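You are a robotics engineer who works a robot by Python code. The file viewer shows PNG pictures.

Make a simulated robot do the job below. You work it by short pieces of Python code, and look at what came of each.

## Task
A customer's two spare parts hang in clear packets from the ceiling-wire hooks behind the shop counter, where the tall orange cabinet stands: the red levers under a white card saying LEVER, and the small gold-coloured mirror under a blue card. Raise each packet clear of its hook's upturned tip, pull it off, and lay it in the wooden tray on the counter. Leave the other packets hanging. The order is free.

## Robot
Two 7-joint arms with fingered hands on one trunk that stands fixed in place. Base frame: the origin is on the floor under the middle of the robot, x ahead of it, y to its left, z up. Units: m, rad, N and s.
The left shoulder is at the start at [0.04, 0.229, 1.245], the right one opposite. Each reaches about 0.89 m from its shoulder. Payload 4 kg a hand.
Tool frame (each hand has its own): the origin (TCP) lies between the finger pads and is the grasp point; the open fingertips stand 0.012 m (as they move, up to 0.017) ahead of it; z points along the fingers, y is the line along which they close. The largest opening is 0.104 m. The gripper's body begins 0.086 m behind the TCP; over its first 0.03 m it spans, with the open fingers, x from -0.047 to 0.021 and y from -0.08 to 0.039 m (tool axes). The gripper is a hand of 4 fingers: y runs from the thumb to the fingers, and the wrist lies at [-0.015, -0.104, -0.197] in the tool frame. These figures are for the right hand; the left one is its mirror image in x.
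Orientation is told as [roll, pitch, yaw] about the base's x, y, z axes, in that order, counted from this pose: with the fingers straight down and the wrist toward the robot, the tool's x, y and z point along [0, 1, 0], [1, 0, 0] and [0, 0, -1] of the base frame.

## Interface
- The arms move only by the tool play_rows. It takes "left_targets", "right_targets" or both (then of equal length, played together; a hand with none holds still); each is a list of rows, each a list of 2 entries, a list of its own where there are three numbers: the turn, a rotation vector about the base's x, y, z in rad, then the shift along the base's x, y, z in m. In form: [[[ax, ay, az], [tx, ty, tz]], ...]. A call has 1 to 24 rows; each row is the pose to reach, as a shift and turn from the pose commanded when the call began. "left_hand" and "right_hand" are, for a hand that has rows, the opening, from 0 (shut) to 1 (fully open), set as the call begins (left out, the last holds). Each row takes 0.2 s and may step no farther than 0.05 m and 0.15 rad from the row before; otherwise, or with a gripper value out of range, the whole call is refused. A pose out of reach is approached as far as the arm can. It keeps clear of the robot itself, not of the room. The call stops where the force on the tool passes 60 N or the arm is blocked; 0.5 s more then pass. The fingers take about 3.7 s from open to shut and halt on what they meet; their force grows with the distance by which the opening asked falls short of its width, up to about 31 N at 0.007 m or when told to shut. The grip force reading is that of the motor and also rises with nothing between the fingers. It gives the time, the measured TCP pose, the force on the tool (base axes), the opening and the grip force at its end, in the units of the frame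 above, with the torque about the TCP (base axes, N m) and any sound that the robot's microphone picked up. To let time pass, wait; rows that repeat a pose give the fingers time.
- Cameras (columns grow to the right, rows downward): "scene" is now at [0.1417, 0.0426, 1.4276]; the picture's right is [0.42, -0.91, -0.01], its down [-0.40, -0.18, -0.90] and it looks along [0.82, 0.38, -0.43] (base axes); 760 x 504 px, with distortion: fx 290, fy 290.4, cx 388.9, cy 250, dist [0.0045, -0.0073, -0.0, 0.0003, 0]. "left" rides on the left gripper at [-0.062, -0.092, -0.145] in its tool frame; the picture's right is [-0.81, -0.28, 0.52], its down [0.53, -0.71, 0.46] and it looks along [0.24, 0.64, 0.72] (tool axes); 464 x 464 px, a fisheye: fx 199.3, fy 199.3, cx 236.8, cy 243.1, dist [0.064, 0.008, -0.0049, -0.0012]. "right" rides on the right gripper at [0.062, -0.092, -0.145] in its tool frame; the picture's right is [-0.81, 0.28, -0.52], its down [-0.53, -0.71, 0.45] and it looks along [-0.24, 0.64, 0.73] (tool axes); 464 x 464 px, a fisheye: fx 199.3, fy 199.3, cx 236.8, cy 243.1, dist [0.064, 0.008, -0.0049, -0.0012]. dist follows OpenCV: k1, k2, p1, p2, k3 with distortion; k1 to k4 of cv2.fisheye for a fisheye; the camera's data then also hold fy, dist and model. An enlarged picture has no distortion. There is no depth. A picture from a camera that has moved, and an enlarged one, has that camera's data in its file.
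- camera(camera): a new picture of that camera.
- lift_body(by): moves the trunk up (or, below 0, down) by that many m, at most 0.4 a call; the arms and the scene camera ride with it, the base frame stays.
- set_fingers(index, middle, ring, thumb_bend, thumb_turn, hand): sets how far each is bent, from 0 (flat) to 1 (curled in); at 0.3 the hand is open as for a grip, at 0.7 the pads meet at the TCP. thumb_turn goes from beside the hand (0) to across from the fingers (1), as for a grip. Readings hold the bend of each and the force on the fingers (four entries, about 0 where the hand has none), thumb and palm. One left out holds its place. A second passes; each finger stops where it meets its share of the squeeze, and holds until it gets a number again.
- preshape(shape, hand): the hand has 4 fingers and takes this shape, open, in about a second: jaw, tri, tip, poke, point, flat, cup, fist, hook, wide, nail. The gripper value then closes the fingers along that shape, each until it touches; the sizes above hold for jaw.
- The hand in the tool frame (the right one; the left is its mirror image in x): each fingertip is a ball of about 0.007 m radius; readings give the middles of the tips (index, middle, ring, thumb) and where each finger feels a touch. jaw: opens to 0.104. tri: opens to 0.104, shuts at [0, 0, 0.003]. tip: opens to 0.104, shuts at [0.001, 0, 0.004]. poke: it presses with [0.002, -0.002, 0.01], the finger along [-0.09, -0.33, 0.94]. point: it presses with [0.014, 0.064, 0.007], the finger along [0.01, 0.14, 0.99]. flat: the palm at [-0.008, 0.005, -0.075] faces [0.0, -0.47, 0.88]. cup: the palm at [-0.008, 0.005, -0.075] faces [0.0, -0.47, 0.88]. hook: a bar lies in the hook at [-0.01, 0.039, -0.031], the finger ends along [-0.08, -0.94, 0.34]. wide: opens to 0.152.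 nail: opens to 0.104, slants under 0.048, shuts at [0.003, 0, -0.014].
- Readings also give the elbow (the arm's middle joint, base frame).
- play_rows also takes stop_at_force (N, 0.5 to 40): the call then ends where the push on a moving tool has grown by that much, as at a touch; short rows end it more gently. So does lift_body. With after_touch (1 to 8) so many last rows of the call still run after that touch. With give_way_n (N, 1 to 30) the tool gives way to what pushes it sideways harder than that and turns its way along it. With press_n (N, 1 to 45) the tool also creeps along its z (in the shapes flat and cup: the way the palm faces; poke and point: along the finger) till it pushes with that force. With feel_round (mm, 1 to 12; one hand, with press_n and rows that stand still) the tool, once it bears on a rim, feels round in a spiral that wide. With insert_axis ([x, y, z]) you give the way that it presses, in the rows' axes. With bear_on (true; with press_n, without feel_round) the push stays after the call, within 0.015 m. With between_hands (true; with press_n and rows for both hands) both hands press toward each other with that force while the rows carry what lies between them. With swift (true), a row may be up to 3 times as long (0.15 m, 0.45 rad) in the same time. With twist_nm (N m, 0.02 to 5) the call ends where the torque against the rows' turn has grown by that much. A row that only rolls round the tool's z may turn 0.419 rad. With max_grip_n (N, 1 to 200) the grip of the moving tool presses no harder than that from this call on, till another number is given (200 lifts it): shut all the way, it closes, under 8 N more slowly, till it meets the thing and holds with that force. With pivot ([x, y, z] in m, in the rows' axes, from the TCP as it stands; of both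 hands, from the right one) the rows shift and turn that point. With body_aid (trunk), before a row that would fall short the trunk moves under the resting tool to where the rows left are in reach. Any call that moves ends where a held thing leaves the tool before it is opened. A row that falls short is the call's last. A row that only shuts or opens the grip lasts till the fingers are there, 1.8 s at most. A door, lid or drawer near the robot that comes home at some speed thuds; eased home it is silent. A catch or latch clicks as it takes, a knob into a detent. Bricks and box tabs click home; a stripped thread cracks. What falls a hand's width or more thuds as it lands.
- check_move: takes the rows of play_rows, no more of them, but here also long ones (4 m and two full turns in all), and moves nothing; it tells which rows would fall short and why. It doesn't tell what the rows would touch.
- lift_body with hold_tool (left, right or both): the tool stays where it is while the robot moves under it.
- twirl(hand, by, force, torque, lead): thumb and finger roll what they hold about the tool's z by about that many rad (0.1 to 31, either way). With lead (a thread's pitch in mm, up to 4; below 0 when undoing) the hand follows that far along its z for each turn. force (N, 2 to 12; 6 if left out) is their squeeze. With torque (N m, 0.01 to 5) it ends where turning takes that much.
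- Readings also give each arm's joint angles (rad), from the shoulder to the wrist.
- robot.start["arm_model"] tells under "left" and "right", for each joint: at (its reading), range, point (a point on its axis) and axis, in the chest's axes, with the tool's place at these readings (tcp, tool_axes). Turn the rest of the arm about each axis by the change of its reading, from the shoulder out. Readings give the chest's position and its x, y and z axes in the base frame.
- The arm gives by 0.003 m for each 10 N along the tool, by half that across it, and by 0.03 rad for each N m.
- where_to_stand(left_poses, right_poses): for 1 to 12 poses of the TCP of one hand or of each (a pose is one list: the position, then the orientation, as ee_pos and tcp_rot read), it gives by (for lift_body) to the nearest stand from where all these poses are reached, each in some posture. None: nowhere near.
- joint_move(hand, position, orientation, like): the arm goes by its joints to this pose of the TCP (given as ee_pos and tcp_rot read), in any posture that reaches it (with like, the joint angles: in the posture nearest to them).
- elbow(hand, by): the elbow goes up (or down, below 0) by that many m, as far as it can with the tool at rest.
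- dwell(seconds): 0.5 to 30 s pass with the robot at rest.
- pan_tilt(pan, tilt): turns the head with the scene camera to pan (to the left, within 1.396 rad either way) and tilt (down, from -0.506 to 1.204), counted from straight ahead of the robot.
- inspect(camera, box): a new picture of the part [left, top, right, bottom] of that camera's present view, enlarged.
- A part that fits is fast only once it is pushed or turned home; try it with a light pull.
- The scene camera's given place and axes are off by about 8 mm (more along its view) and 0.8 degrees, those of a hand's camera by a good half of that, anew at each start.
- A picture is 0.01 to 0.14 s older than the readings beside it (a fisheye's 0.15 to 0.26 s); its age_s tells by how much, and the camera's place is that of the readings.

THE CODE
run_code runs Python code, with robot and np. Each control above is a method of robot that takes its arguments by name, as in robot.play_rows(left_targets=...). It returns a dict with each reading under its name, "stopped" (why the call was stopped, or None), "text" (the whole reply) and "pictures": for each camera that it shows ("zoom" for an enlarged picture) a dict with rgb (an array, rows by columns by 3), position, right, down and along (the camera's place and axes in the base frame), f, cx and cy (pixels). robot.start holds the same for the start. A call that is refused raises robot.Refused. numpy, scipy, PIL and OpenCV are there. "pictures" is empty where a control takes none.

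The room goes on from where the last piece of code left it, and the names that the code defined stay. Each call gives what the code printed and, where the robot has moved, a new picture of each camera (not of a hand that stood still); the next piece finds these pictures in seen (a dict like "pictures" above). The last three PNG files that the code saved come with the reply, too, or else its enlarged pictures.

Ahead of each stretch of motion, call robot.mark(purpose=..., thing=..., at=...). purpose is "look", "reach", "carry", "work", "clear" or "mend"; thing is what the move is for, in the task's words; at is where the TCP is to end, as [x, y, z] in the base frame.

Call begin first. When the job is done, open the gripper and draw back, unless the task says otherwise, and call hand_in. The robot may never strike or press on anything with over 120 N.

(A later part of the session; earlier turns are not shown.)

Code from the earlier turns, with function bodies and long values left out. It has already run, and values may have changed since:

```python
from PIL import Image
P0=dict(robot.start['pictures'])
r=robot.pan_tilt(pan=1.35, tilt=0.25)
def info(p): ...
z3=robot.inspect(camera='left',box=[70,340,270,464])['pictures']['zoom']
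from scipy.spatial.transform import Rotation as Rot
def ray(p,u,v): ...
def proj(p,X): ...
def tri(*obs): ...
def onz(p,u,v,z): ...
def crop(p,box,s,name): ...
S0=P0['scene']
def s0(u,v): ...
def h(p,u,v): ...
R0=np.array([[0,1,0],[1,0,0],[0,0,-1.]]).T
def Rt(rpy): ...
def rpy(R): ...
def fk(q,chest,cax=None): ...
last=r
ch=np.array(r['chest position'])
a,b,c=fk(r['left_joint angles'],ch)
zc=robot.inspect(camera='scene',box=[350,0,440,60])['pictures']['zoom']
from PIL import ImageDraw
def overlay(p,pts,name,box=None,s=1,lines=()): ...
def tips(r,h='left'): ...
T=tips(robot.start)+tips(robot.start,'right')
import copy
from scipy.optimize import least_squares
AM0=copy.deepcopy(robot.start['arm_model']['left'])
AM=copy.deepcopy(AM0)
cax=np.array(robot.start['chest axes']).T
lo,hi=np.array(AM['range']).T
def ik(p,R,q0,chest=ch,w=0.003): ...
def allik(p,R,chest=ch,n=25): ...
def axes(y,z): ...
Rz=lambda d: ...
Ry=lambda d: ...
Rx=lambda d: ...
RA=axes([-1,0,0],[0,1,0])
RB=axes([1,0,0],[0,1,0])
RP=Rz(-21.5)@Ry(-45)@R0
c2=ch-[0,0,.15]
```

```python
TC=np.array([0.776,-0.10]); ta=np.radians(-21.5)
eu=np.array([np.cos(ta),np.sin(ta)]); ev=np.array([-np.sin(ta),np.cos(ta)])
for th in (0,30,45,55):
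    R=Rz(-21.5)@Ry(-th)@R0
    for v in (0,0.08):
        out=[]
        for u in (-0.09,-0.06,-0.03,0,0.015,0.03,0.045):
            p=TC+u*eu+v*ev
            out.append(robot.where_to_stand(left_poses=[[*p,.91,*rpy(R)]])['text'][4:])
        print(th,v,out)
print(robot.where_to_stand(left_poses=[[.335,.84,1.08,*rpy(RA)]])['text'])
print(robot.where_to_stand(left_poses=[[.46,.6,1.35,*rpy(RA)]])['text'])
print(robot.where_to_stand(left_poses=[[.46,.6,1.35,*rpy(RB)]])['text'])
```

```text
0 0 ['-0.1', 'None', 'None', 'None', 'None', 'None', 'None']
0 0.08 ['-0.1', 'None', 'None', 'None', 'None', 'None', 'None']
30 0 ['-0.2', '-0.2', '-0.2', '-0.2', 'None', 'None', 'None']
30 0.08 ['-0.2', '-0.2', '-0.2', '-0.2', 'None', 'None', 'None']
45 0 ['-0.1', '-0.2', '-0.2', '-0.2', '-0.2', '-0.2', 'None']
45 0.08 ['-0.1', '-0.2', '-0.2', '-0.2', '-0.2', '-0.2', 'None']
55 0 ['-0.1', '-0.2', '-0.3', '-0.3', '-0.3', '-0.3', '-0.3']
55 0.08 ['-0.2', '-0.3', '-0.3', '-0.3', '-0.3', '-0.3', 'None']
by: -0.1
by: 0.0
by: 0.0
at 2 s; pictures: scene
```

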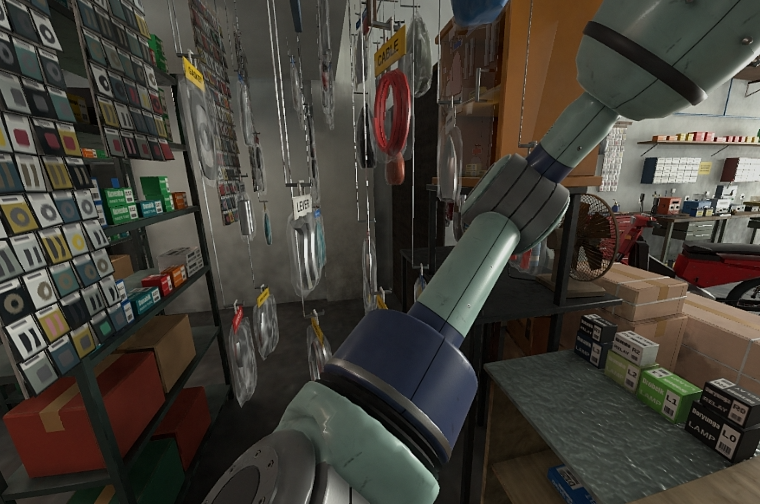

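```python
from scipy.spatial.transform import Slerp
q0=np.array(r['left_joint angles']);p0=np.array(r['left_ee_pos']);Rc=Rt(r['left_tcp_rot'])
pg=np.array([0.465,0.48,1.34])
sl=Slerp([0,1],Rot.from_matrix([Rc,RB]));q=q0.copy()
for t in np.linspace(0,1,21)[1:]:
    q,e=ik(p0+(pg-p0)*t,sl(t).as_matrix(),q);c=fk(q,ch)[2]
    if round(t*20)%2==0: print(np.round(q,2),np.round(c[3],2),np.round(c[5],2),round(e,4))
q1,e=ik(pg,RB,np.array([0.8,0.3,0.1,2.3,-0.3,-1.5,-1.6]));print(q1,e)
for t in np.linspace(0,1,11):
    a,b,c=fk(q0+(q1-q0)*t,ch);print(np.round(a,2),np.round(c[3],2),np.round(c[5],2))
```

```text
[ 2.21  0.66 -1.2   1.43  1.39 -2.01  0.61] [0.27 0.42 1.42] [0.39 0.24 1.65] 0.0
[ 2.25  0.71 -1.31  1.52  1.37 -2.01  0.54] [0.25 0.43 1.43] [0.38 0.23 1.64] 0.0
[ 2.29  0.75 -1.41  1.61  1.32 -2.01  0.48] [0.24 0.44 1.43] [0.38 0.23 1.61] 0.0
[ 2.33  0.8  -1.51  1.72  1.26 -2.01  0.42] [0.23 0.46 1.43] [0.37 0.22 1.59] 0.0
[ 2.36  0.85 -1.6   1.83  1.17 -2.01  0.36] [0.22 0.47 1.42] [0.37 0.22 1.56] 0.0
[ 2.38  0.9  -1.69  1.94  1.07 -2.01  0.3 ] [0.21 0.48 1.41] [0.36 0.23 1.52] 0.0
[ 2.39  0.96 -1.78  2.05  0.94 -2.01  0.24] [0.2  0.49 1.4 ] [0.36 0.23 1.48] 0.0
[ 2.39  1.02 -1.87  2.15  0.79 -2.01  0.17] [0.19 0.51 1.39] [0.35 0.24 1.44] 0.0
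[ 2.39  1.1  -1.97  2.24  0.6  -1.99  0.09] [0.17 0.52 1.37] [0.34 0.26 1.4 ] 0.0
[ 2.39  1.18 -2.09  2.31  0.38 -1.96  0.01] [0.16 0.54 1.35] [0.34 0.28 1.36] 0.0
[ 0.83462579  0.24148236  0.04260137  2.31387727 -0.7002421  -1.67411374
 -1.4898186 ] 2.4422963122372763e-05
[0.52 0.23 1.47] [0.28 0.41 1.42] [0.39 0.25 1.67]
[0.55 0.22 1.45] [0.31 0.4  1.39] [0.4  0.22 1.64]
[0.58 0.22 1.44] [0.33 0.39 1.36] [0.4  0.21 1.6 ]
[0.6  0.22 1.43] [0.34 0.38 1.32] [0.4  0.2  1.57]
[0.61 0.22 1.43] [0.35 0.37 1.28] [0.4  0.19 1.55]
[0.62 0.24 1.43] [0.36 0.36 1.24] [0.4  0.2  1.52]
[0.61 0.27 1.43] [0.36 0.35 1.2 ] [0.39 0.21 1.49]
[0.6  0.32 1.42] [0.36 0.34 1.16] [0.38 0.22 1.46]
[0.57 0.37 1.4 ] [0.35 0.33 1.12] [0.37 0.24 1.42]
[0.53 0.43 1.37] [0.33 0.32 1.08] [0.36 0.26 1.39]
[0.46 0.48 1.34] [0.31 0.31 1.04] [0.34 0.28 1.36]
at 2 s; pictures: none, as the robot has not moved
```

```python
def show(r,h='left'):
    global last
    last=r
    print('stopped:',r['stopped'])
    for k,v in r.items():
        if k in('text','pictures','stopped','chest axes') or k.startswith('right_' if h=='left' else 'left_'): continue
        print(k,v)
pg=np.array([0.465,0.475,1.34])
q1,e=ik(pg,RB,q1)
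robot.mark(purpose="reach",thing="the packet of red levers",at=pg.tolist())
r=robot.joint_move(hand='left',position=pg.tolist(),orientation=rpy(RB).tolist(),like=q1.tolist())
show(r)
print(fk(r['left_joint angles'],np.array(r['chest position']))[:2])
```

```text
Traceback (most recent call last):
  File "code12", line 11, in <module>
    r=robot.joint_move(hand='left',position=pg.tolist(),orientation=rpy(RB).tolist(),like=q1.tolist())
Refused: it found no way there; nothing moved
at 2 s; pictures: scene
```

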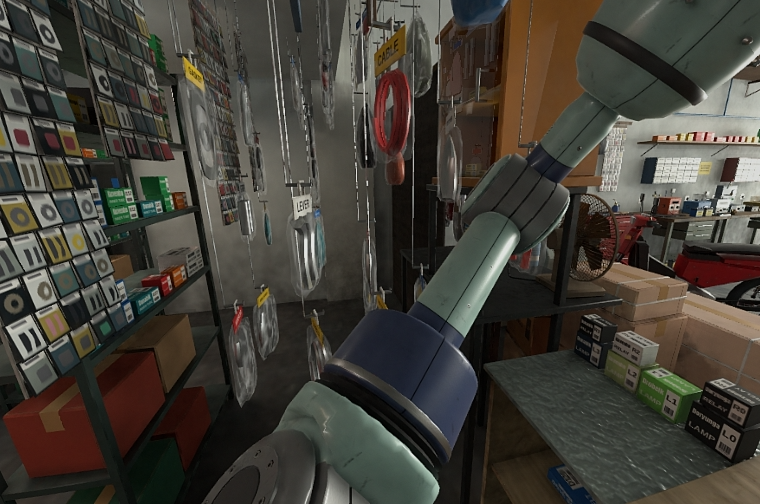

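```python
CAM=np.array([-0.062,-0.092,-0.145])
def segd(X,A,B):
    t=np.clip((X-A)@(B-A)/((B-A)@(B-A)),0,1);return np.linalg.norm(X-A-t*(B-A))
def camclr(q,chest=ch):
    a,b,c=fk(q,chest);return segd(a+b@CAM,c[4],c[5])
print('start',camclr(q0),'q1',camclr(q1),[round(camclr(q0+(q1-q0)*t),3) for t in np.linspace(0,1,11)])
for psi in (10,20,30,40):
    R=Rx(psi)@RB
    for back in (0.12,0):
        p=np.array([.465,.595,1.35])-back*R[:,2]
        q,e=ik(p,R,np.array([0.6,0.3,0.0,2.3,-0.7,-1.1,-1.3]));c=fk(q,ch)[2]
        print(psi,back,np.round(q,2),round(e,4),round(camclr(q),3),np.round(c[3],2),np.round(c[5],2))
for seed in ([1.2,-0.1,0.6,1.5,0.8,1.7,-0.6],):
    qa,e=ik(pg,RA,np.array(seed));print(np.round(qa,2),e)
    for t in np.linspace(0,1,11):
        q=q0+(qa-q0)*t;a,b,c=fk(q,ch);print(np.round(a,2),np.round(c[3],2),np.round(c[5],2),np.round(b[:,2],2),np.round(b[:,1],2),round(camclr(q),3))
```

```text
start 0.10257127858792117 q1 0.05742167565423168 [np.float64(0.103), np.float64(0.103), np.float64(0.102), np.float64(0.099), np.float64(0.094), np.float64(0.087), np.float64(0.079), np.float64(0.07), np.float64(0.062), np.float64(0.057), np.float64(0.057)]
10 0.12 [ 0.67  0.23  0.05  2.36 -0.73 -1.47 -1.51] 0.0 0.074 [0.27 0.31 1.  ] [0.34 0.27 1.31]
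10 0 [ 0.67  0.48  0.31  2.21 -0.39 -1.36 -1.48] 0.0 0.081 [0.25 0.4  1.03] [0.34 0.39 1.33]
20 0.12 [ 0.47  0.31  0.06  2.38 -0.76 -1.26 -1.42] 0.0 0.087 [0.22 0.34 0.97] [0.34 0.29 1.25]
20 0 [ 0.52  0.53  0.32  2.23 -0.41 -1.18 -1.45] 0.0 0.091 [0.21 0.41 1.01] [0.34 0.4  1.3 ]
30 0.12 [ 0.29  0.37  0.1   2.35 -0.83 -1.04 -1.32] 0.0 0.097 [0.16 0.36 0.95] [0.34 0.31 1.2 ]
30 0 [ 0.38  0.58  0.34  2.22 -0.46 -0.98 -1.4 ] 0.0 0.099 [0.17 0.43 0.99] [0.34 0.41 1.26]
40 0.12 [ 0.13  0.4   0.17  2.29 -0.97 -0.8  -1.17] 0.0 0.102 [0.11 0.37 0.94] [0.34 0.34 1.16]
40 0 [ 0.27  0.61  0.38  2.18 -0.56 -0.77 -1.34] 0.0 0.102 [0.14 0.44 0.99] [0.34 0.43 1.23]
[ 1.17 -0.25  0.5   1.32  0.73  1.66 -0.7 ] 6.314967794512727e-06
[0.52 0.23 1.47] [0.28 0.41 1.42] [0.39 0.25 1.67] [ 0.  0. -1.] [1.   0.01 0.  ] 0.103
[0.57 0.14 1.52] [0.31 0.38 1.4 ] [0.4  0.23 1.66] [ 0.29 -0.19 -0.94] [ 0.9  -0.28  0.34] 0.103
[0.58 0.06 1.59] [0.33 0.36 1.38] [0.41 0.22 1.65] [ 0.5  -0.45 -0.74] [ 0.64 -0.38  0.67] 0.103
[0.57 0.03 1.68] [0.35 0.33 1.36] [0.42 0.21 1.64] [ 0.61 -0.68 -0.41] [ 0.3  -0.28  0.91] 0.103
[0.56 0.05 1.75] [0.36 0.31 1.33] [0.44 0.21 1.63] [ 0.64 -0.77  0.01] [-0.02 -0.01  1.  ] 0.103
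[0.54 0.12 1.8 ] [0.38 0.28 1.3 ] [0.47 0.22 1.6 ] [ 0.61 -0.67  0.43] [-0.3   0.31  0.9 ] 0.103
[0.53 0.22 1.8 ] [0.38 0.26 1.27] [0.49 0.23 1.57] [ 0.56 -0.36  0.74] [-0.51  0.56  0.65] 0.103
[0.53 0.33 1.75] [0.39 0.23 1.24] [0.52 0.25 1.52] [0.5  0.08 0.86] [-0.68  0.64  0.34] 0.103
[0.52 0.43 1.64] [0.38 0.21 1.2 ] [0.55 0.26 1.47] [0.42 0.54 0.73] [-0.84  0.54  0.08] 0.103
[0.5  0.48 1.49] [0.37 0.18 1.17] [0.57 0.27 1.4 ] [0.26 0.88 0.41] [-0.95  0.3  -0.05] 0.103
[0.46 0.48 1.34] [0.36 0.16 1.14] [0.59 0.27 1.32] [0. 1. 0.] [-1.  0. -0.] 0.103
at 2 s; pictures: none, as the robot has not moved
```

```python
RG=Rx(20)@RB
pg=np.array([.465,.595,1.35])-0.125*RG[:,2]
q1,e=ik(pg,RG,np.array([0.55,0.25,0.1,2.35,-0.75,-1.25,-1.45]));print(q1,e)
for t in np.linspace(0,1,11):
    q=q0+(q1-q0)*t;a,b,c=fk(q,ch);print(np.round(a,2),np.round(c[3],2),np.round(c[5],2),round(camclr(q),3))
robot.mark(purpose="reach",thing="the packet of red levers",at=pg.tolist())
r=robot.joint_move(hand='left',position=pg.tolist(),orientation=rpy(RG).tolist(),like=q1.tolist())
show(r)
print(pg,fk(r['left_joint angles'],np.array(r['chest position']))[:2])
```

```text
[ 0.47324384  0.25276659  0.070335    2.37964262 -0.77686772 -1.23130406
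 -1.45906583] 4.173951347728937e-06
[0.52 0.23 1.47] [0.28 0.41 1.42] [0.39 0.25 1.67] 0.103
[0.56 0.22 1.44] [0.31 0.4  1.38] [0.41 0.22 1.62] 0.103
[0.6  0.2  1.41] [0.33 0.39 1.34] [0.43 0.2  1.58] 0.102
[0.63 0.2  1.4 ] [0.35 0.38 1.29] [0.43 0.2  1.53] 0.101
[0.65 0.2  1.39] [0.36 0.37 1.24] [0.43 0.2  1.49] 0.098
[0.66 0.22 1.38] [0.35 0.36 1.19] [0.43 0.2  1.45] 0.095
[0.65 0.26 1.37] [0.34 0.35 1.14] [0.42 0.21 1.41] 0.09
[0.63 0.31 1.36] [0.33 0.34 1.09] [0.41 0.23 1.37] 0.087
[0.6  0.37 1.34] [0.3  0.33 1.04] [0.39 0.25 1.33] 0.085
[0.54 0.43 1.32] [0.26 0.33 1.  ] [0.37 0.26 1.29] 0.086
[0.47 0.48 1.31] [0.22 0.32 0.96] [0.34 0.28 1.25] 0.089
Traceback (most recent call last):
  File "code14", line 7, in <module>
    r=robot.joint_move(hand='left',position=pg.tolist(),orientation=rpy(RG).tolist(),like=q1.tolist())
Refused: it found no way there; nothing moved
at 2 s; pictures: scene
```

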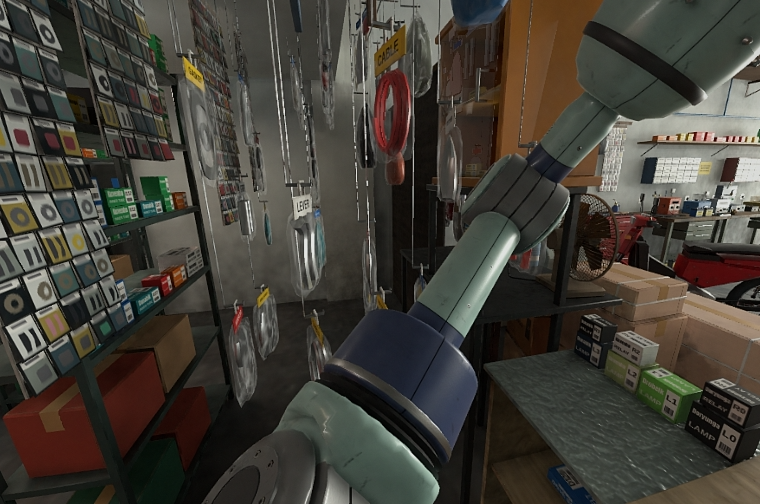

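```python
def row(p,R,pc,Rc): return [Rot.from_matrix(R@Rc.T).as_rotvec().tolist(),(np.array(p)-pc).tolist()]
print(robot.where_to_stand(left_poses=[[*pg,*rpy(RG)]])['text'])
print(robot.check_move(left_targets=[row(pg,RG,p0,Rc)])['text'])
path=[fk(q0+(q1-q0)*t,ch)[:2] for t in np.linspace(0,1,25)[1:]]
print(robot.check_move(left_targets=[row(a,b,p0,Rc) for a,b in path])['text'])
q=q0.copy()
for i,(a,b) in enumerate(path):
    q,e=ik(a,b,q);c=fk(q,ch)[2]
    if i%2: print(np.round(q,2),np.round(c[3],2),np.round(c[5],2),round(e,4))
print(rpy(RG),rpy(RB))
```

```text
by: 0.0
every row is in reach
left fingertips at the last pose, as now bent (base frame): [[0.52, 0.481, 1.303], [0.521, 0.476, 1.319], [0.522, 0.467, 1.334], [0.403, 0.479, 1.308]]
every row is in reach
left fingertips at the last pose, as now bent (base frame): [[0.52, 0.481, 1.303], [0.521, 0.476, 1.319], [0.522, 0.467, 1.334], [0.403, 0.479, 1.308]]
[ 2.08  0.62 -1.09  1.45  1.3  -1.87  0.54] [0.29 0.41 1.4 ] [0.41 0.22 1.63] 0.0
[ 2.02  0.64 -1.13  1.53  1.21 -1.73  0.41] [0.3  0.41 1.38] [0.42 0.21 1.59] 0.0
[ 1.97  0.66 -1.17  1.62  1.1  -1.6   0.31] [0.3  0.42 1.37] [0.43 0.2  1.56] 0.0
[ 1.92  0.7  -1.21  1.7   0.98 -1.48  0.23] [0.3  0.43 1.35] [0.43 0.2  1.52] 0.0
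[ 1.89  0.75 -1.25  1.79  0.84 -1.38  0.19] [0.3  0.44 1.34] [0.43 0.2  1.49] 0.0
[ 1.86  0.8  -1.31  1.87  0.67 -1.32  0.16] [0.29 0.46 1.33] [0.43 0.2  1.45] 0.0
[ 1.83  0.86 -1.36  1.96  0.49 -1.32  0.16] [0.28 0.47 1.31] [0.42 0.21 1.42] 0.0
[ 1.81  0.93 -1.42  2.04  0.32 -1.37  0.14] [0.26 0.49 1.3 ] [0.41 0.22 1.38] 0.0
[ 1.79  1.01 -1.49  2.13  0.16 -1.47  0.1 ] [0.24 0.51 1.29] [0.4  0.24 1.35] 0.0
[ 1.77  1.09 -1.57  2.21  0.01 -1.62  0.02] [0.22 0.52 1.28] [0.38 0.25 1.32] 0.0
[ 1.76  1.18 -1.65  2.3  -0.11 -1.79 -0.12] [0.2  0.54 1.27] [0.36 0.27 1.28] 0.0
[ 1.75  1.27 -1.74  2.38 -0.24 -1.98 -0.3 ] [0.17 0.55 1.26] [0.34 0.28 1.25] 0.0
[1.91986218 0.         0.        ] [1.57079633 0.         0.        ]
at 2 s; pictures: scene
```

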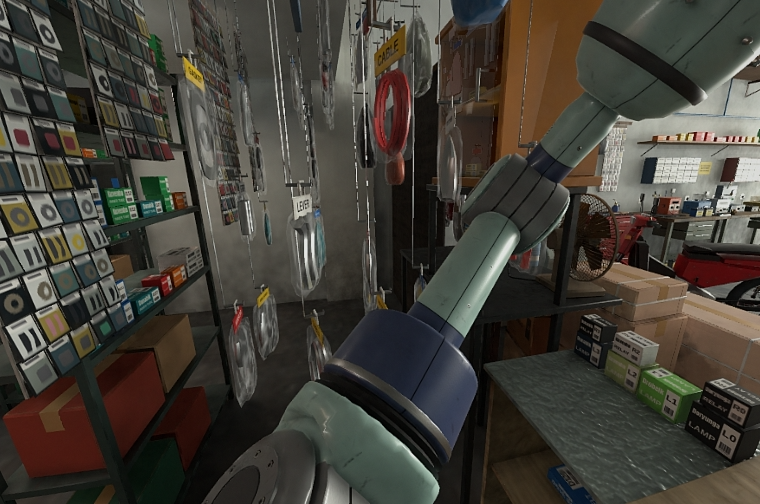

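```python
for t in (0.9,0.8,0.7,0.6):
    q=q0+(q1-q0)*t;a,b,c=fk(q,ch)
    robot.mark(purpose="reach",thing="the packet of red levers",at=a.tolist())
    try:
        r=robot.joint_move(hand='left',position=a.tolist(),orientation=rpy(b).tolist(),like=q.tolist())
        pc,Rcmd=a.copy(),b.copy()
        print(t,a,rpy(b),q);show(r)
        print(fk(r['left_joint angles'],np.array(r['chest position']))[:2]);break
    except robot.Refused as e: print(t,e)
```

```text
0.9 it found no way there; nothing moved
0.8 [0.59702599 0.36549978 1.34196185] [ 1.57770765 -0.21961547 -0.48402189] [ 0.80699507  0.32481327 -0.153932    2.17671409 -0.34429417 -1.38784325
 -1.02865266]
stopped: None
time 4.8
left_ee_pos [0.5958, 0.3656, 1.342]
left_tcp_rot [1.58, -0.22, -0.483]
left_contact_force [0.7, -0.6, 0.2]
left_torque [0.0, 0.0, -0.02]
left_opening 0.1036
left_gripper_force 0.0
left_shape jaw
left_bend [0.3, 0.3, 0.3, 0.3, 0.97]
left_finger forces [0.1, 0.1, 0.0, 0.0, 0.1, 0.1]
left_fingertips [[-0.0063, 0.058, 0.0027], [0.0113, 0.0597, 0.0041], [0.0275, 0.0595, 0.0003], [0.0005, -0.0597, 0.002]]
left_joint angles [2.119, 1.011, -1.915, 2.157, 0.154, -1.552, 0.227]
left_elbow [0.2235, 0.5055, 1.3421]
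trunk travel left (down, up) [-0.45, 0.057]
chest position [0.0169, 0.0005, 1.2433]
head pan, tilt [1.349, 0.248]
(array([0.59845352, 0.36293905, 1.35366977]), array([[-0.21143644,  0.86693798,  0.45131037],
       [ 0.09360963, -0.44166914,  0.89227277],
       [ 0.97288966,  0.23090603,  0.01223122]]))
at 5 s; pictures: scene, left
```

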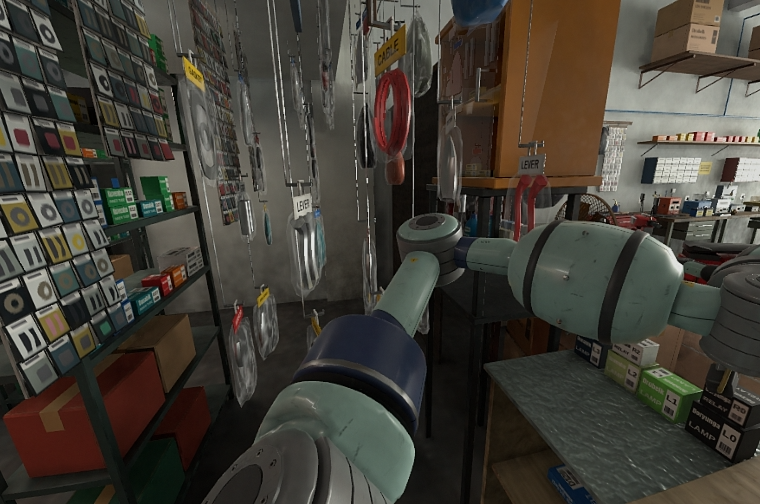

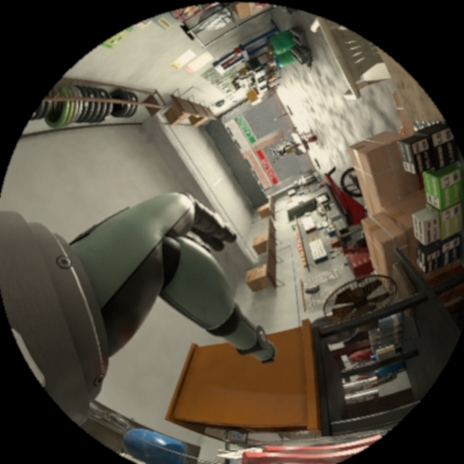

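```python
P2=dict(seen); r2=r
l2s=robot.inspect(camera='scene',box=[495,130,565,200])['pictures']['zoom']
l2h=robot.inspect(camera='left',box=[190,380,400,464])['pictures']['zoom']
l2b=robot.inspect(camera='scene',box=[480,130,580,250])['pictures']['zoom']
Image.fromarray(l2s['rgb']).save('a.png');crop(l2h,(0,0,464,464),2,'b.png');Image.fromarray(l2b['rgb']).save('c.png')
print(info(l2s));print(info(l2h))
AM1=AM;AM=AM0
a,b,c=fk(r['left_joint angles'],np.array(r['chest position']));Rm=Rt(r['left_tcp_rot'])
print(Rm.T@(np.array(r['left_ee_pos'])-a),Rot.from_matrix(b.T@Rm).as_rotvec(),c[3],Rm.T@(c[5]-r['left_ee_pos']))
AM=AM1
```

```text
{'position': [0.0723, 0.101, 1.4474], 'right': [0.9754, -0.2199, -0.0132], 'down': [-0.0671, -0.2397, -0.9685], 'along': [0.2098, 0.9456, -0.2486], 'f': 2093.9, 'cx': -638.0, 'cy': 864.6, 'age_s': 0.046}
{'position': [0.4631, 0.2735, 1.2605], 'right': [0.1633, 0.5069, -0.8463], 'down': [-0.5107, 0.7774, 0.367], 'along': [0.8441, 0.3723, 0.3859], 'f': 184.7, 'cx': 67.6, 'cy': 67.6, 'age_s': 0.222}
[-0.01120994  0.01343717  0.00761622] [ 0.00154352 -0.00664334  0.01173964] [0.22216539 0.50605782 1.34298099] [ 0.02357081 -0.11829263 -0.20480359]
at 5 s; pictures: a.png, b.png, c.png
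```

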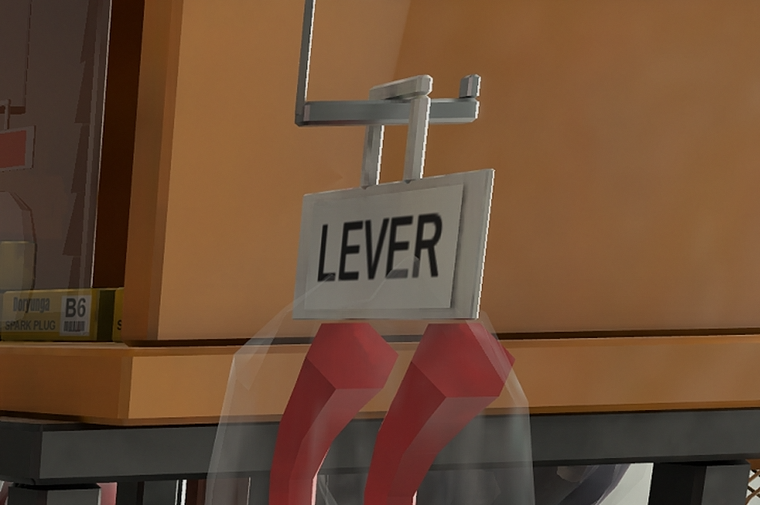

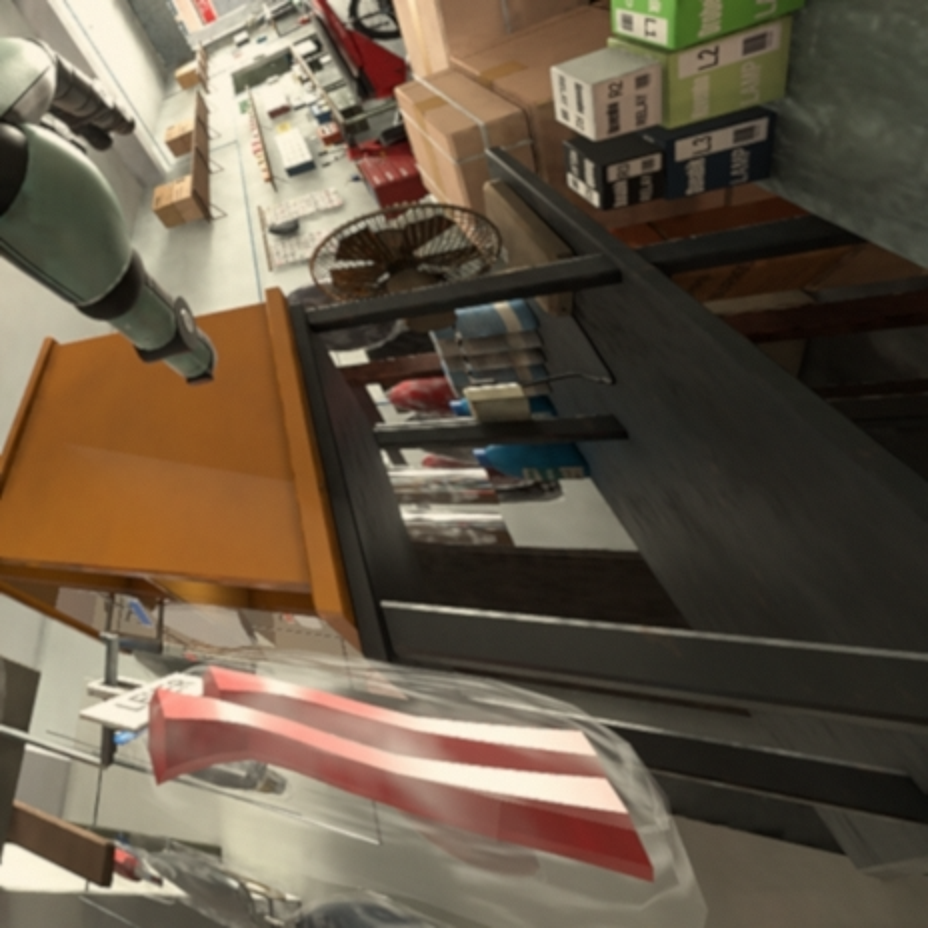

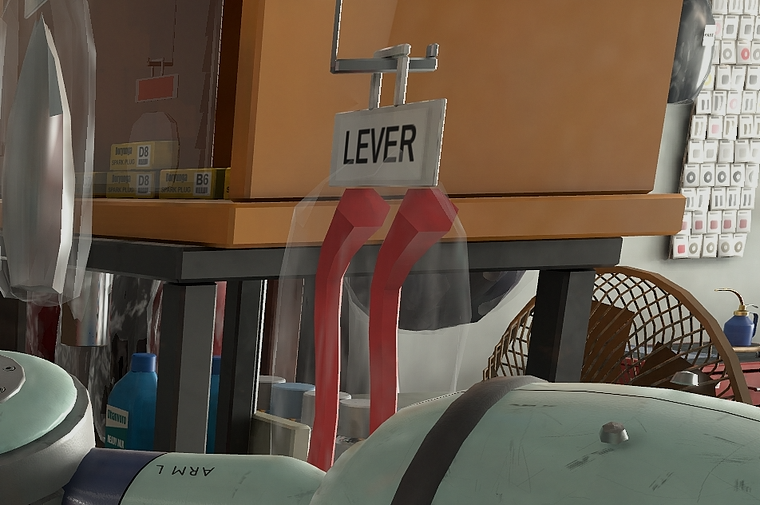

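```python
AM=AM0
_fk=fk
def fk(q,chest,cax=None):
    return _fk(q,np.array(chest)+[0.0165,0,0],Ry(np.degrees(0.027)))
for rr in (robot.start,r2):
    a,b,c=fk(rr['left_joint angles'],rr['chest position']);print(a-rr['left_ee_pos'])
def zoom_at(cam,X,half,pic=None):
    p=pic or seen[cam]; u,v=proj(p,X); H,W=p['rgb'].shape[:2]
    box=[max(0,int(u-half)),max(0,int(v-half)),min(W,int(u+half)),min(H,int(v+half))]
    return robot.inspect(camera=cam,box=box)['pictures']['zoom']
X,e=tri((l2s,470,110),h(l2h,112,640));print(X,e)
l2k=zoom_at('left',X-[0.02,0,0.02],24,P2['left']);crop(l2k,(0,0,464,464),2,'a.png');print(info(l2k))
```

```text
[-3.88781014e-05  3.15382153e-04 -3.10862491e-04]
[0.00054225 0.00038328 0.00034927]
[0.4988 0.6246 1.499 ] [0.0026, 0.0026]
{'position': [0.4631, 0.2735, 1.2605], 'right': [0.1633, 0.5069, -0.8463], 'down': [-0.5107, 0.7774, 0.367], 'along': [0.8441, 0.3723, 0.3859], 'f': 954.4, 'cx': 252.8, 'cy': -1159.0, 'age_s': 0.222}
at 5 s; pictures: a.png
```

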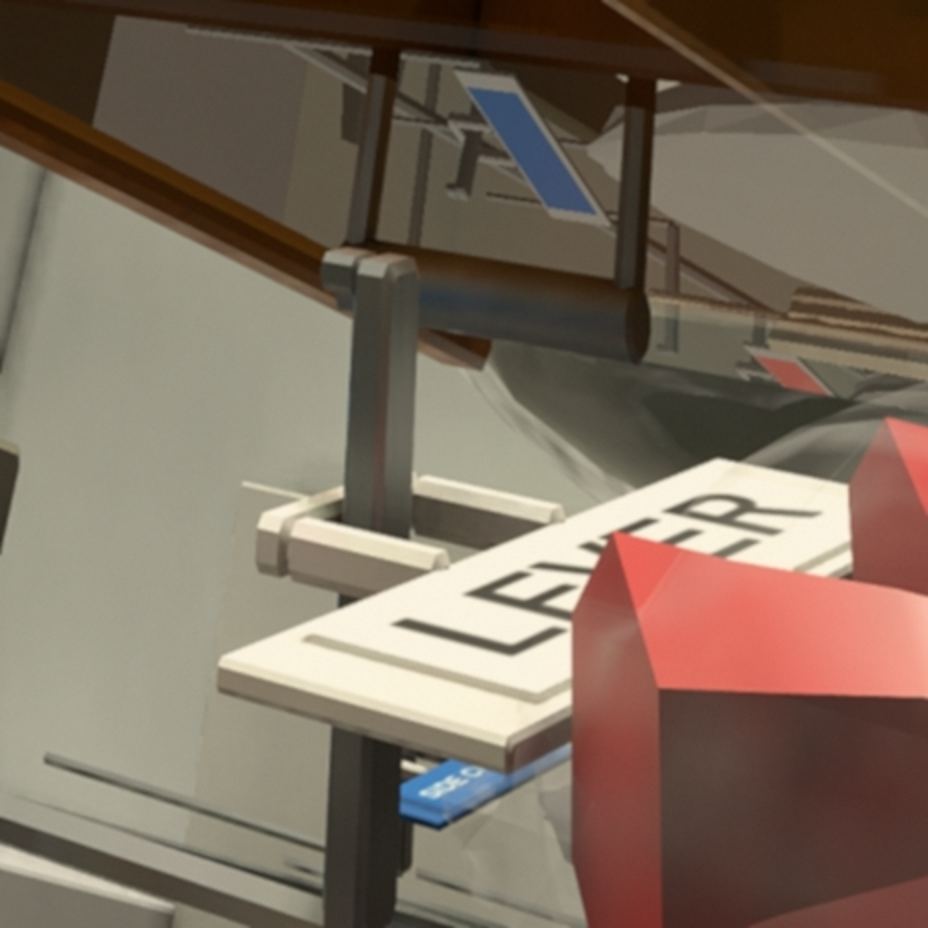

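```python
L={}
L['tip top']=tri((l2s,470,77),h(l2k,325,270))
L['bar end']=tri((l2s,475,110),h(l2k,386,262))
L['wire foot']=tri((l2s,302,112),h(l2h,107,762))
L['card near top']=tri((l2s,490,170),h(l2k,221,675))
L['card near bot']=tri((l2s,476,318),h(l2k,510,758))
L['card far top']=tri((l2s,306,194),h(l2k,718,472))
L['post near foot']=tri((l2s,412,180),h(l2k,440,575))
L['loop near top']=tri((l2s,423,77),h(l2k,258,545))
for k,v in L.items():print(k,v)
print('near lever bottom',tri((S0,20+522/3,70+418/3),h(l2h,630,825)))
print('far lever bottom',tri((S0,20+487/3,70+401/3),h(l2h,600,770)))
print('cable hook foot',tri((zc,188,205),h(l2h,112,865)))
```

```text
tip top (array([0.4989, 0.6251, 1.5081]), [0.0017, 0.0017])
bar end (array([0.5008, 0.6249, 1.4991]), [0.0024, 0.0024])
wire foot (array([0.4567, 0.6375, 1.4995]), [0.0022, 0.0022])
card near top (array([0.468 , 0.5769, 1.4804]), [0.002, 0.002])
card near bot (array([0.4683, 0.5763, 1.4443]), [0.0022, 0.0022])
card far top (array([0.4949, 0.6853, 1.4808]), [0.0024, 0.0024])
post near foot (array([0.4786, 0.6182, 1.4808]), [0.0019, 0.0019])
loop near top (array([0.4775, 0.617 , 1.5067]), [0.002, 0.002])
near lever bottom (array([0.479 , 0.6228, 1.253 ]), [0.0012, 0.0012])
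far lever bottom (array([0.4937, 0.6821, 1.2533]), [0.0013, 0.0013])
cable hook foot (array([0.3412, 1.6298, 2.1131]), [0.0097, 0.0097])
at 5 s; pictures: none, as the robot has not moved
```

```python
def swivel(p,R,q,chest=ch,n=40,step=0.1,sign=1):
    q,e=ik(p,R,np.array(q),chest);out=[];prev=None
    for i in range(n):
        a,b,c=fk(q,chest);J=np.zeros((6,7))
        for j in range(7):
            dq=q.copy();dq[j]+=1e-5;a2,b2,c2=fk(dq,chest);J[:,j]=np.r_[a2-a,Rot.from_matrix(b2@b.T).as_rotvec()]/1e-5
        nv=np.linalg.svd(J)[2][-1]
        if prev is None:
            if (fk(q+1e-3*nv,chest)[2][3][2]-c[3][2])*sign<0: nv=-nv
        elif nv@prev<0: nv=-nv
        prev=nv;out.append((q.copy(),c[3],camclr(q,chest),e))
        if np.any(q+step*nv<lo) or np.any(q+step*nv>hi): break
        q,e=ik(p,R,q+step*nv,chest)
    return out
def pr(o):
    for q,el,cc,e in o: print('  ',np.round(q,2),np.round(el,2),round(cc,3),round(e,4))
print('now');pr(swivel(pc,Rcmd,r2['left_joint angles'],sign=-1,step=.3,n=16))
for psi in (0,15,30):
    R=Rz(-15)@Rx(psi)@RB;print('psi',psi)
    pr(swivel(np.array([.476,.612,1.365]),R,[0.5,0.8,0.2,2.1,-.4,-1.3,-1.2],sign=-1,step=.3,n=4)[::-1])
    pr(swivel(np.array([.476,.612,1.365]),R,[0.5,0.8,0.2,2.1,-.4,-1.3,-1.2],sign=1,step=.3,n=6))
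print('A');R=Rz(-15)@RA
pr(swivel(np.array([.476,.612,1.365]),R,[1.1,.4,0,1.3,-1.7,-1.8,2.3],sign=1,step=.3,n=6))
```

```text
now
   [ 2.12  1.01 -1.91  2.16  0.16 -1.55  0.23] [0.24 0.51 1.34] 0.094 0.0
   [ 1.94  1.03 -1.7   2.16  0.11 -1.56  0.13] [0.25 0.51 1.31] 0.093 0.0
   [ 1.76  1.03 -1.49  2.16  0.07 -1.57  0.03] [0.26 0.51 1.28] 0.092 0.0
   [ 1.58  1.02 -1.28  2.16  0.02 -1.58 -0.07] [0.26 0.51 1.25] 0.09 0.0
   [ 1.41  0.98 -1.07  2.16 -0.03 -1.58 -0.18] [0.27 0.5  1.22] 0.087 0.0
   [ 1.25  0.91 -0.87  2.16 -0.09 -1.57 -0.31] [0.28 0.49 1.19] 0.083 0.0
   [ 1.11  0.82 -0.68  2.16 -0.15 -1.55 -0.45] [0.29 0.47 1.15] 0.078 0.0
   [ 0.99  0.7  -0.5   2.16 -0.22 -1.52 -0.6 ] [0.3  0.44 1.11] 0.073 0.0
   [ 0.91  0.55 -0.35  2.16 -0.28 -1.48 -0.77] [0.31 0.4  1.08] 0.068 0.0
   [ 0.86  0.38 -0.22  2.16 -0.35 -1.42 -0.95] [0.32 0.35 1.05] 0.066 0.0
   [ 0.83  0.2  -0.1   2.16 -0.4  -1.35 -1.14] [0.32 0.3  1.03] 0.066 0.0
   [ 0.82  0.02  0.02  2.16 -0.44 -1.27 -1.32] [0.33 0.24 1.03] 0.071 0.0
   [ 0.83 -0.16  0.14  2.16 -0.47 -1.18 -1.51] [0.33 0.18 1.03] 0.077 0.0
   [ 0.87 -0.34  0.26  2.16 -0.48 -1.1  -1.7 ] [0.32 0.12 1.05] 0.083 0.0
psi 0
   [ 0.98  0.3   0.56  2.14 -0.09 -1.5  -1.86] [0.34 0.35 1.08] 0.069 0.0
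   [ 0.88  0.46  0.48  2.14 -0.01 -1.51 -1.66] [0.3  0.4  1.07] 0.061 0.0
   [ 0.78  0.63  0.41  2.14  0.07 -1.51 -1.46] [0.26 0.44 1.07] 0.056 0.0
   [ 0.69  0.81  0.35  2.14  0.15 -1.49 -1.26] [0.22 0.49 1.08] 0.056 0.0
   [ 0.69  0.81  0.35  2.14  0.15 -1.49 -1.26] [0.22 0.49 1.08] 0.056 0.0
   [ 0.59  0.98  0.31  2.14  0.22 -1.45 -1.06] [0.18 0.52 1.11] 0.061 0.0
   [ 0.48  1.16  0.29  2.14  0.28 -1.4  -0.87] [0.14 0.55 1.14] 0.069 0.0
   [ 0.33  1.32  0.32  2.14  0.33 -1.35 -0.7 ] [0.11 0.57 1.18] 0.077 0.0
   [ 0.14  1.41  0.44  2.14  0.36 -1.31 -0.59] [0.09 0.57 1.21] 0.082 0.0
   [-0.08  1.46  0.62  2.14  0.37 -1.29 -0.53] [0.08 0.57 1.22] 0.084 0.0
psi 15
   [ 0.75  0.35  0.58  2.19  0.04 -1.2  -1.9 ] [0.29 0.36 1.03] 0.083 0.0
   [ 0.65  0.51  0.51  2.19  0.05 -1.19 -1.69] [0.25 0.41 1.02] 0.079 0.0
   [ 0.54  0.67  0.46  2.19  0.05 -1.18 -1.47] [0.21 0.45 1.03] 0.077 0.0
   [ 0.43  0.84  0.42  2.19  0.06 -1.17 -1.25] [0.17 0.49 1.05] 0.076 0.0
   [ 0.43  0.84  0.42  2.19  0.06 -1.17 -1.25] [0.17 0.49 1.05] 0.076 0.0
   [ 0.31  1.01  0.4   2.19  0.06 -1.16 -1.04] [0.13 0.53 1.09] 0.079 0.0
   [ 0.16  1.17  0.43  2.19  0.06 -1.15 -0.84] [0.1  0.55 1.13] 0.082 0.0
   [-0.02  1.29  0.52  2.19  0.05 -1.14 -0.68] [0.08 0.56 1.16] 0.085 0.0
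   [-0.23  1.36  0.67  2.19  0.05 -1.14 -0.57] [0.07 0.57 1.19] 0.088 0.0
   [-0.45  1.41  0.85  2.19  0.05 -1.13 -0.5 ] [0.06 0.57 1.2 ] 0.089 0.0
psi 30
   [ 0.51  0.44  0.59  2.17  0.13 -0.84 -1.9 ] [0.22 0.39 0.99] 0.092 0.0
   [ 0.42  0.58  0.54  2.17  0.05 -0.82 -1.67] [0.19 0.43 1.  ] 0.091 0.0
   [ 0.32  0.71  0.5   2.17 -0.03 -0.82 -1.44] [0.16 0.47 1.01] 0.091 0.0
   [ 0.22  0.85  0.48  2.17 -0.11 -0.83 -1.21] [0.13 0.5  1.04] 0.09 0.0001
   [ 0.22  0.85  0.48  2.17 -0.11 -0.83 -1.21] [0.13 0.5  1.04] 0.09 0.0001
   [ 0.1   0.99  0.47  2.17 -0.18 -0.86 -0.99] [0.1  0.53 1.07] 0.09 0.0
   [-0.05  1.12  0.5   2.17 -0.24 -0.89 -0.78] [0.08 0.55 1.11] 0.091 0.0
   [-0.22  1.24  0.59  2.17 -0.29 -0.93 -0.61] [0.06 0.56 1.14] 0.092 0.0
   [-0.43  1.31  0.73  2.17 -0.31 -0.96 -0.49] [0.05 0.57 1.17] 0.092 0.0
   [-0.65  1.36  0.9   2.17 -0.33 -0.98 -0.4 ] [0.04 0.57 1.19] 0.093 0.0
A
   [ 1.01  0.39  0.07  1.58 -1.51 -1.71  2.1 ] [0.34 0.36 1.1 ] 0.094 0.0
   [ 1.01  0.53 -0.08  1.58 -1.36 -1.86  2.12] [0.32 0.4  1.11] 0.094 0.0
at 5 s; pictures: none, as the robot has not moved
```

```python
robot.mark(purpose="reach",thing="the packet of red levers",at=pc.tolist())
r=robot.elbow(hand='left',by=-0.31);show(r)
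print(camclr(r['left_joint angles']))
```

```text
stopped: None
time 8.1
left_ee_pos [0.5974, 0.3644, 1.342]
left_tcp_rot [1.578, -0.218, -0.484]
left_contact_force [0.4, 0.1, 0.4]
left_torque [0.02, 0.0, 0.01]
left_opening 0.1036
left_gripper_force 0.1
left_shape jaw
left_bend [0.3, 0.3, 0.3, 0.3, 0.97]
left_finger forces [0.1, 0.1, 0.1, 0.0, 0.1, 0.0]
left_fingertips [[-0.0063, 0.058, 0.0027], [0.0113, 0.0597, 0.0041], [0.0275, 0.0595, 0.0003], [0.0005, -0.0597, 0.002]]
left_joint angles [0.827, 0.199, -0.093, 2.157, -0.4, -1.353, -1.143]
left_elbow [0.3098, 0.2954, 1.0361]
trunk travel left (down, up) [-0.45, 0.057]
chest position [0.0174, -0.0, 1.2446]
head pan, tilt [1.349, 0.248]
0.06624419608202868
at 8 s; pictures: scene
```

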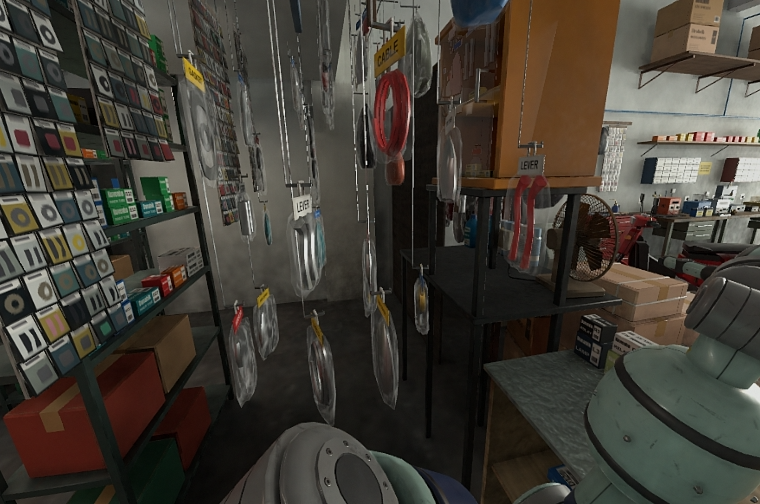

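```python
P3=dict(seen);r3=r
l3=robot.inspect(camera='scene',box=[490,135,565,285])['pictures']['zoom']
m3=robot.inspect(camera='scene',box=[400,258,445,340])['pictures']['zoom']
n3=robot.inspect(camera='scene',box=[355,255,445,415])['pictures']['zoom']
m3h=robot.inspect(camera='scene',box=[405,255,440,295])['pictures']['zoom']
for p,n in ((l3,'a'),(m3,'b'),(n3,'c')): crop(p,(200,0,560,505),2,n+'.png');print(info(p))
```

```text
{'position': [0.0726, 0.1002, 1.4482], 'right': [0.9754, -0.2199, -0.0135], 'down': [-0.0673, -0.2391, -0.9687], 'along': [0.2098, 0.9458, -0.248], 'f': 977.9, 'cx': -87.0, 'cy': 386.8, 'age_s': 0.019}
{'position': [0.0726, 0.1002, 1.4482], 'right': [0.9754, -0.2199, -0.0135], 'down': [-0.0673, -0.2391, -0.9687], 'along': [0.2098, 0.9458, -0.248], 'f': 1786.2, 'cx': 173.0, 'cy': -49.2, 'age_s': 0.019}
{'position': [0.0726, 0.1002, 1.4482], 'right': [0.9754, -0.2199, -0.0135], 'down': [-0.0673, -0.2391, -0.9687], 'along': [0.2098, 0.9458, -0.248], 'f': 916.4, 'cx': 344.9, 'cy': -16.0, 'age_s': 0.019}
at 8 s; pictures: a.png, b.png, c.png
```

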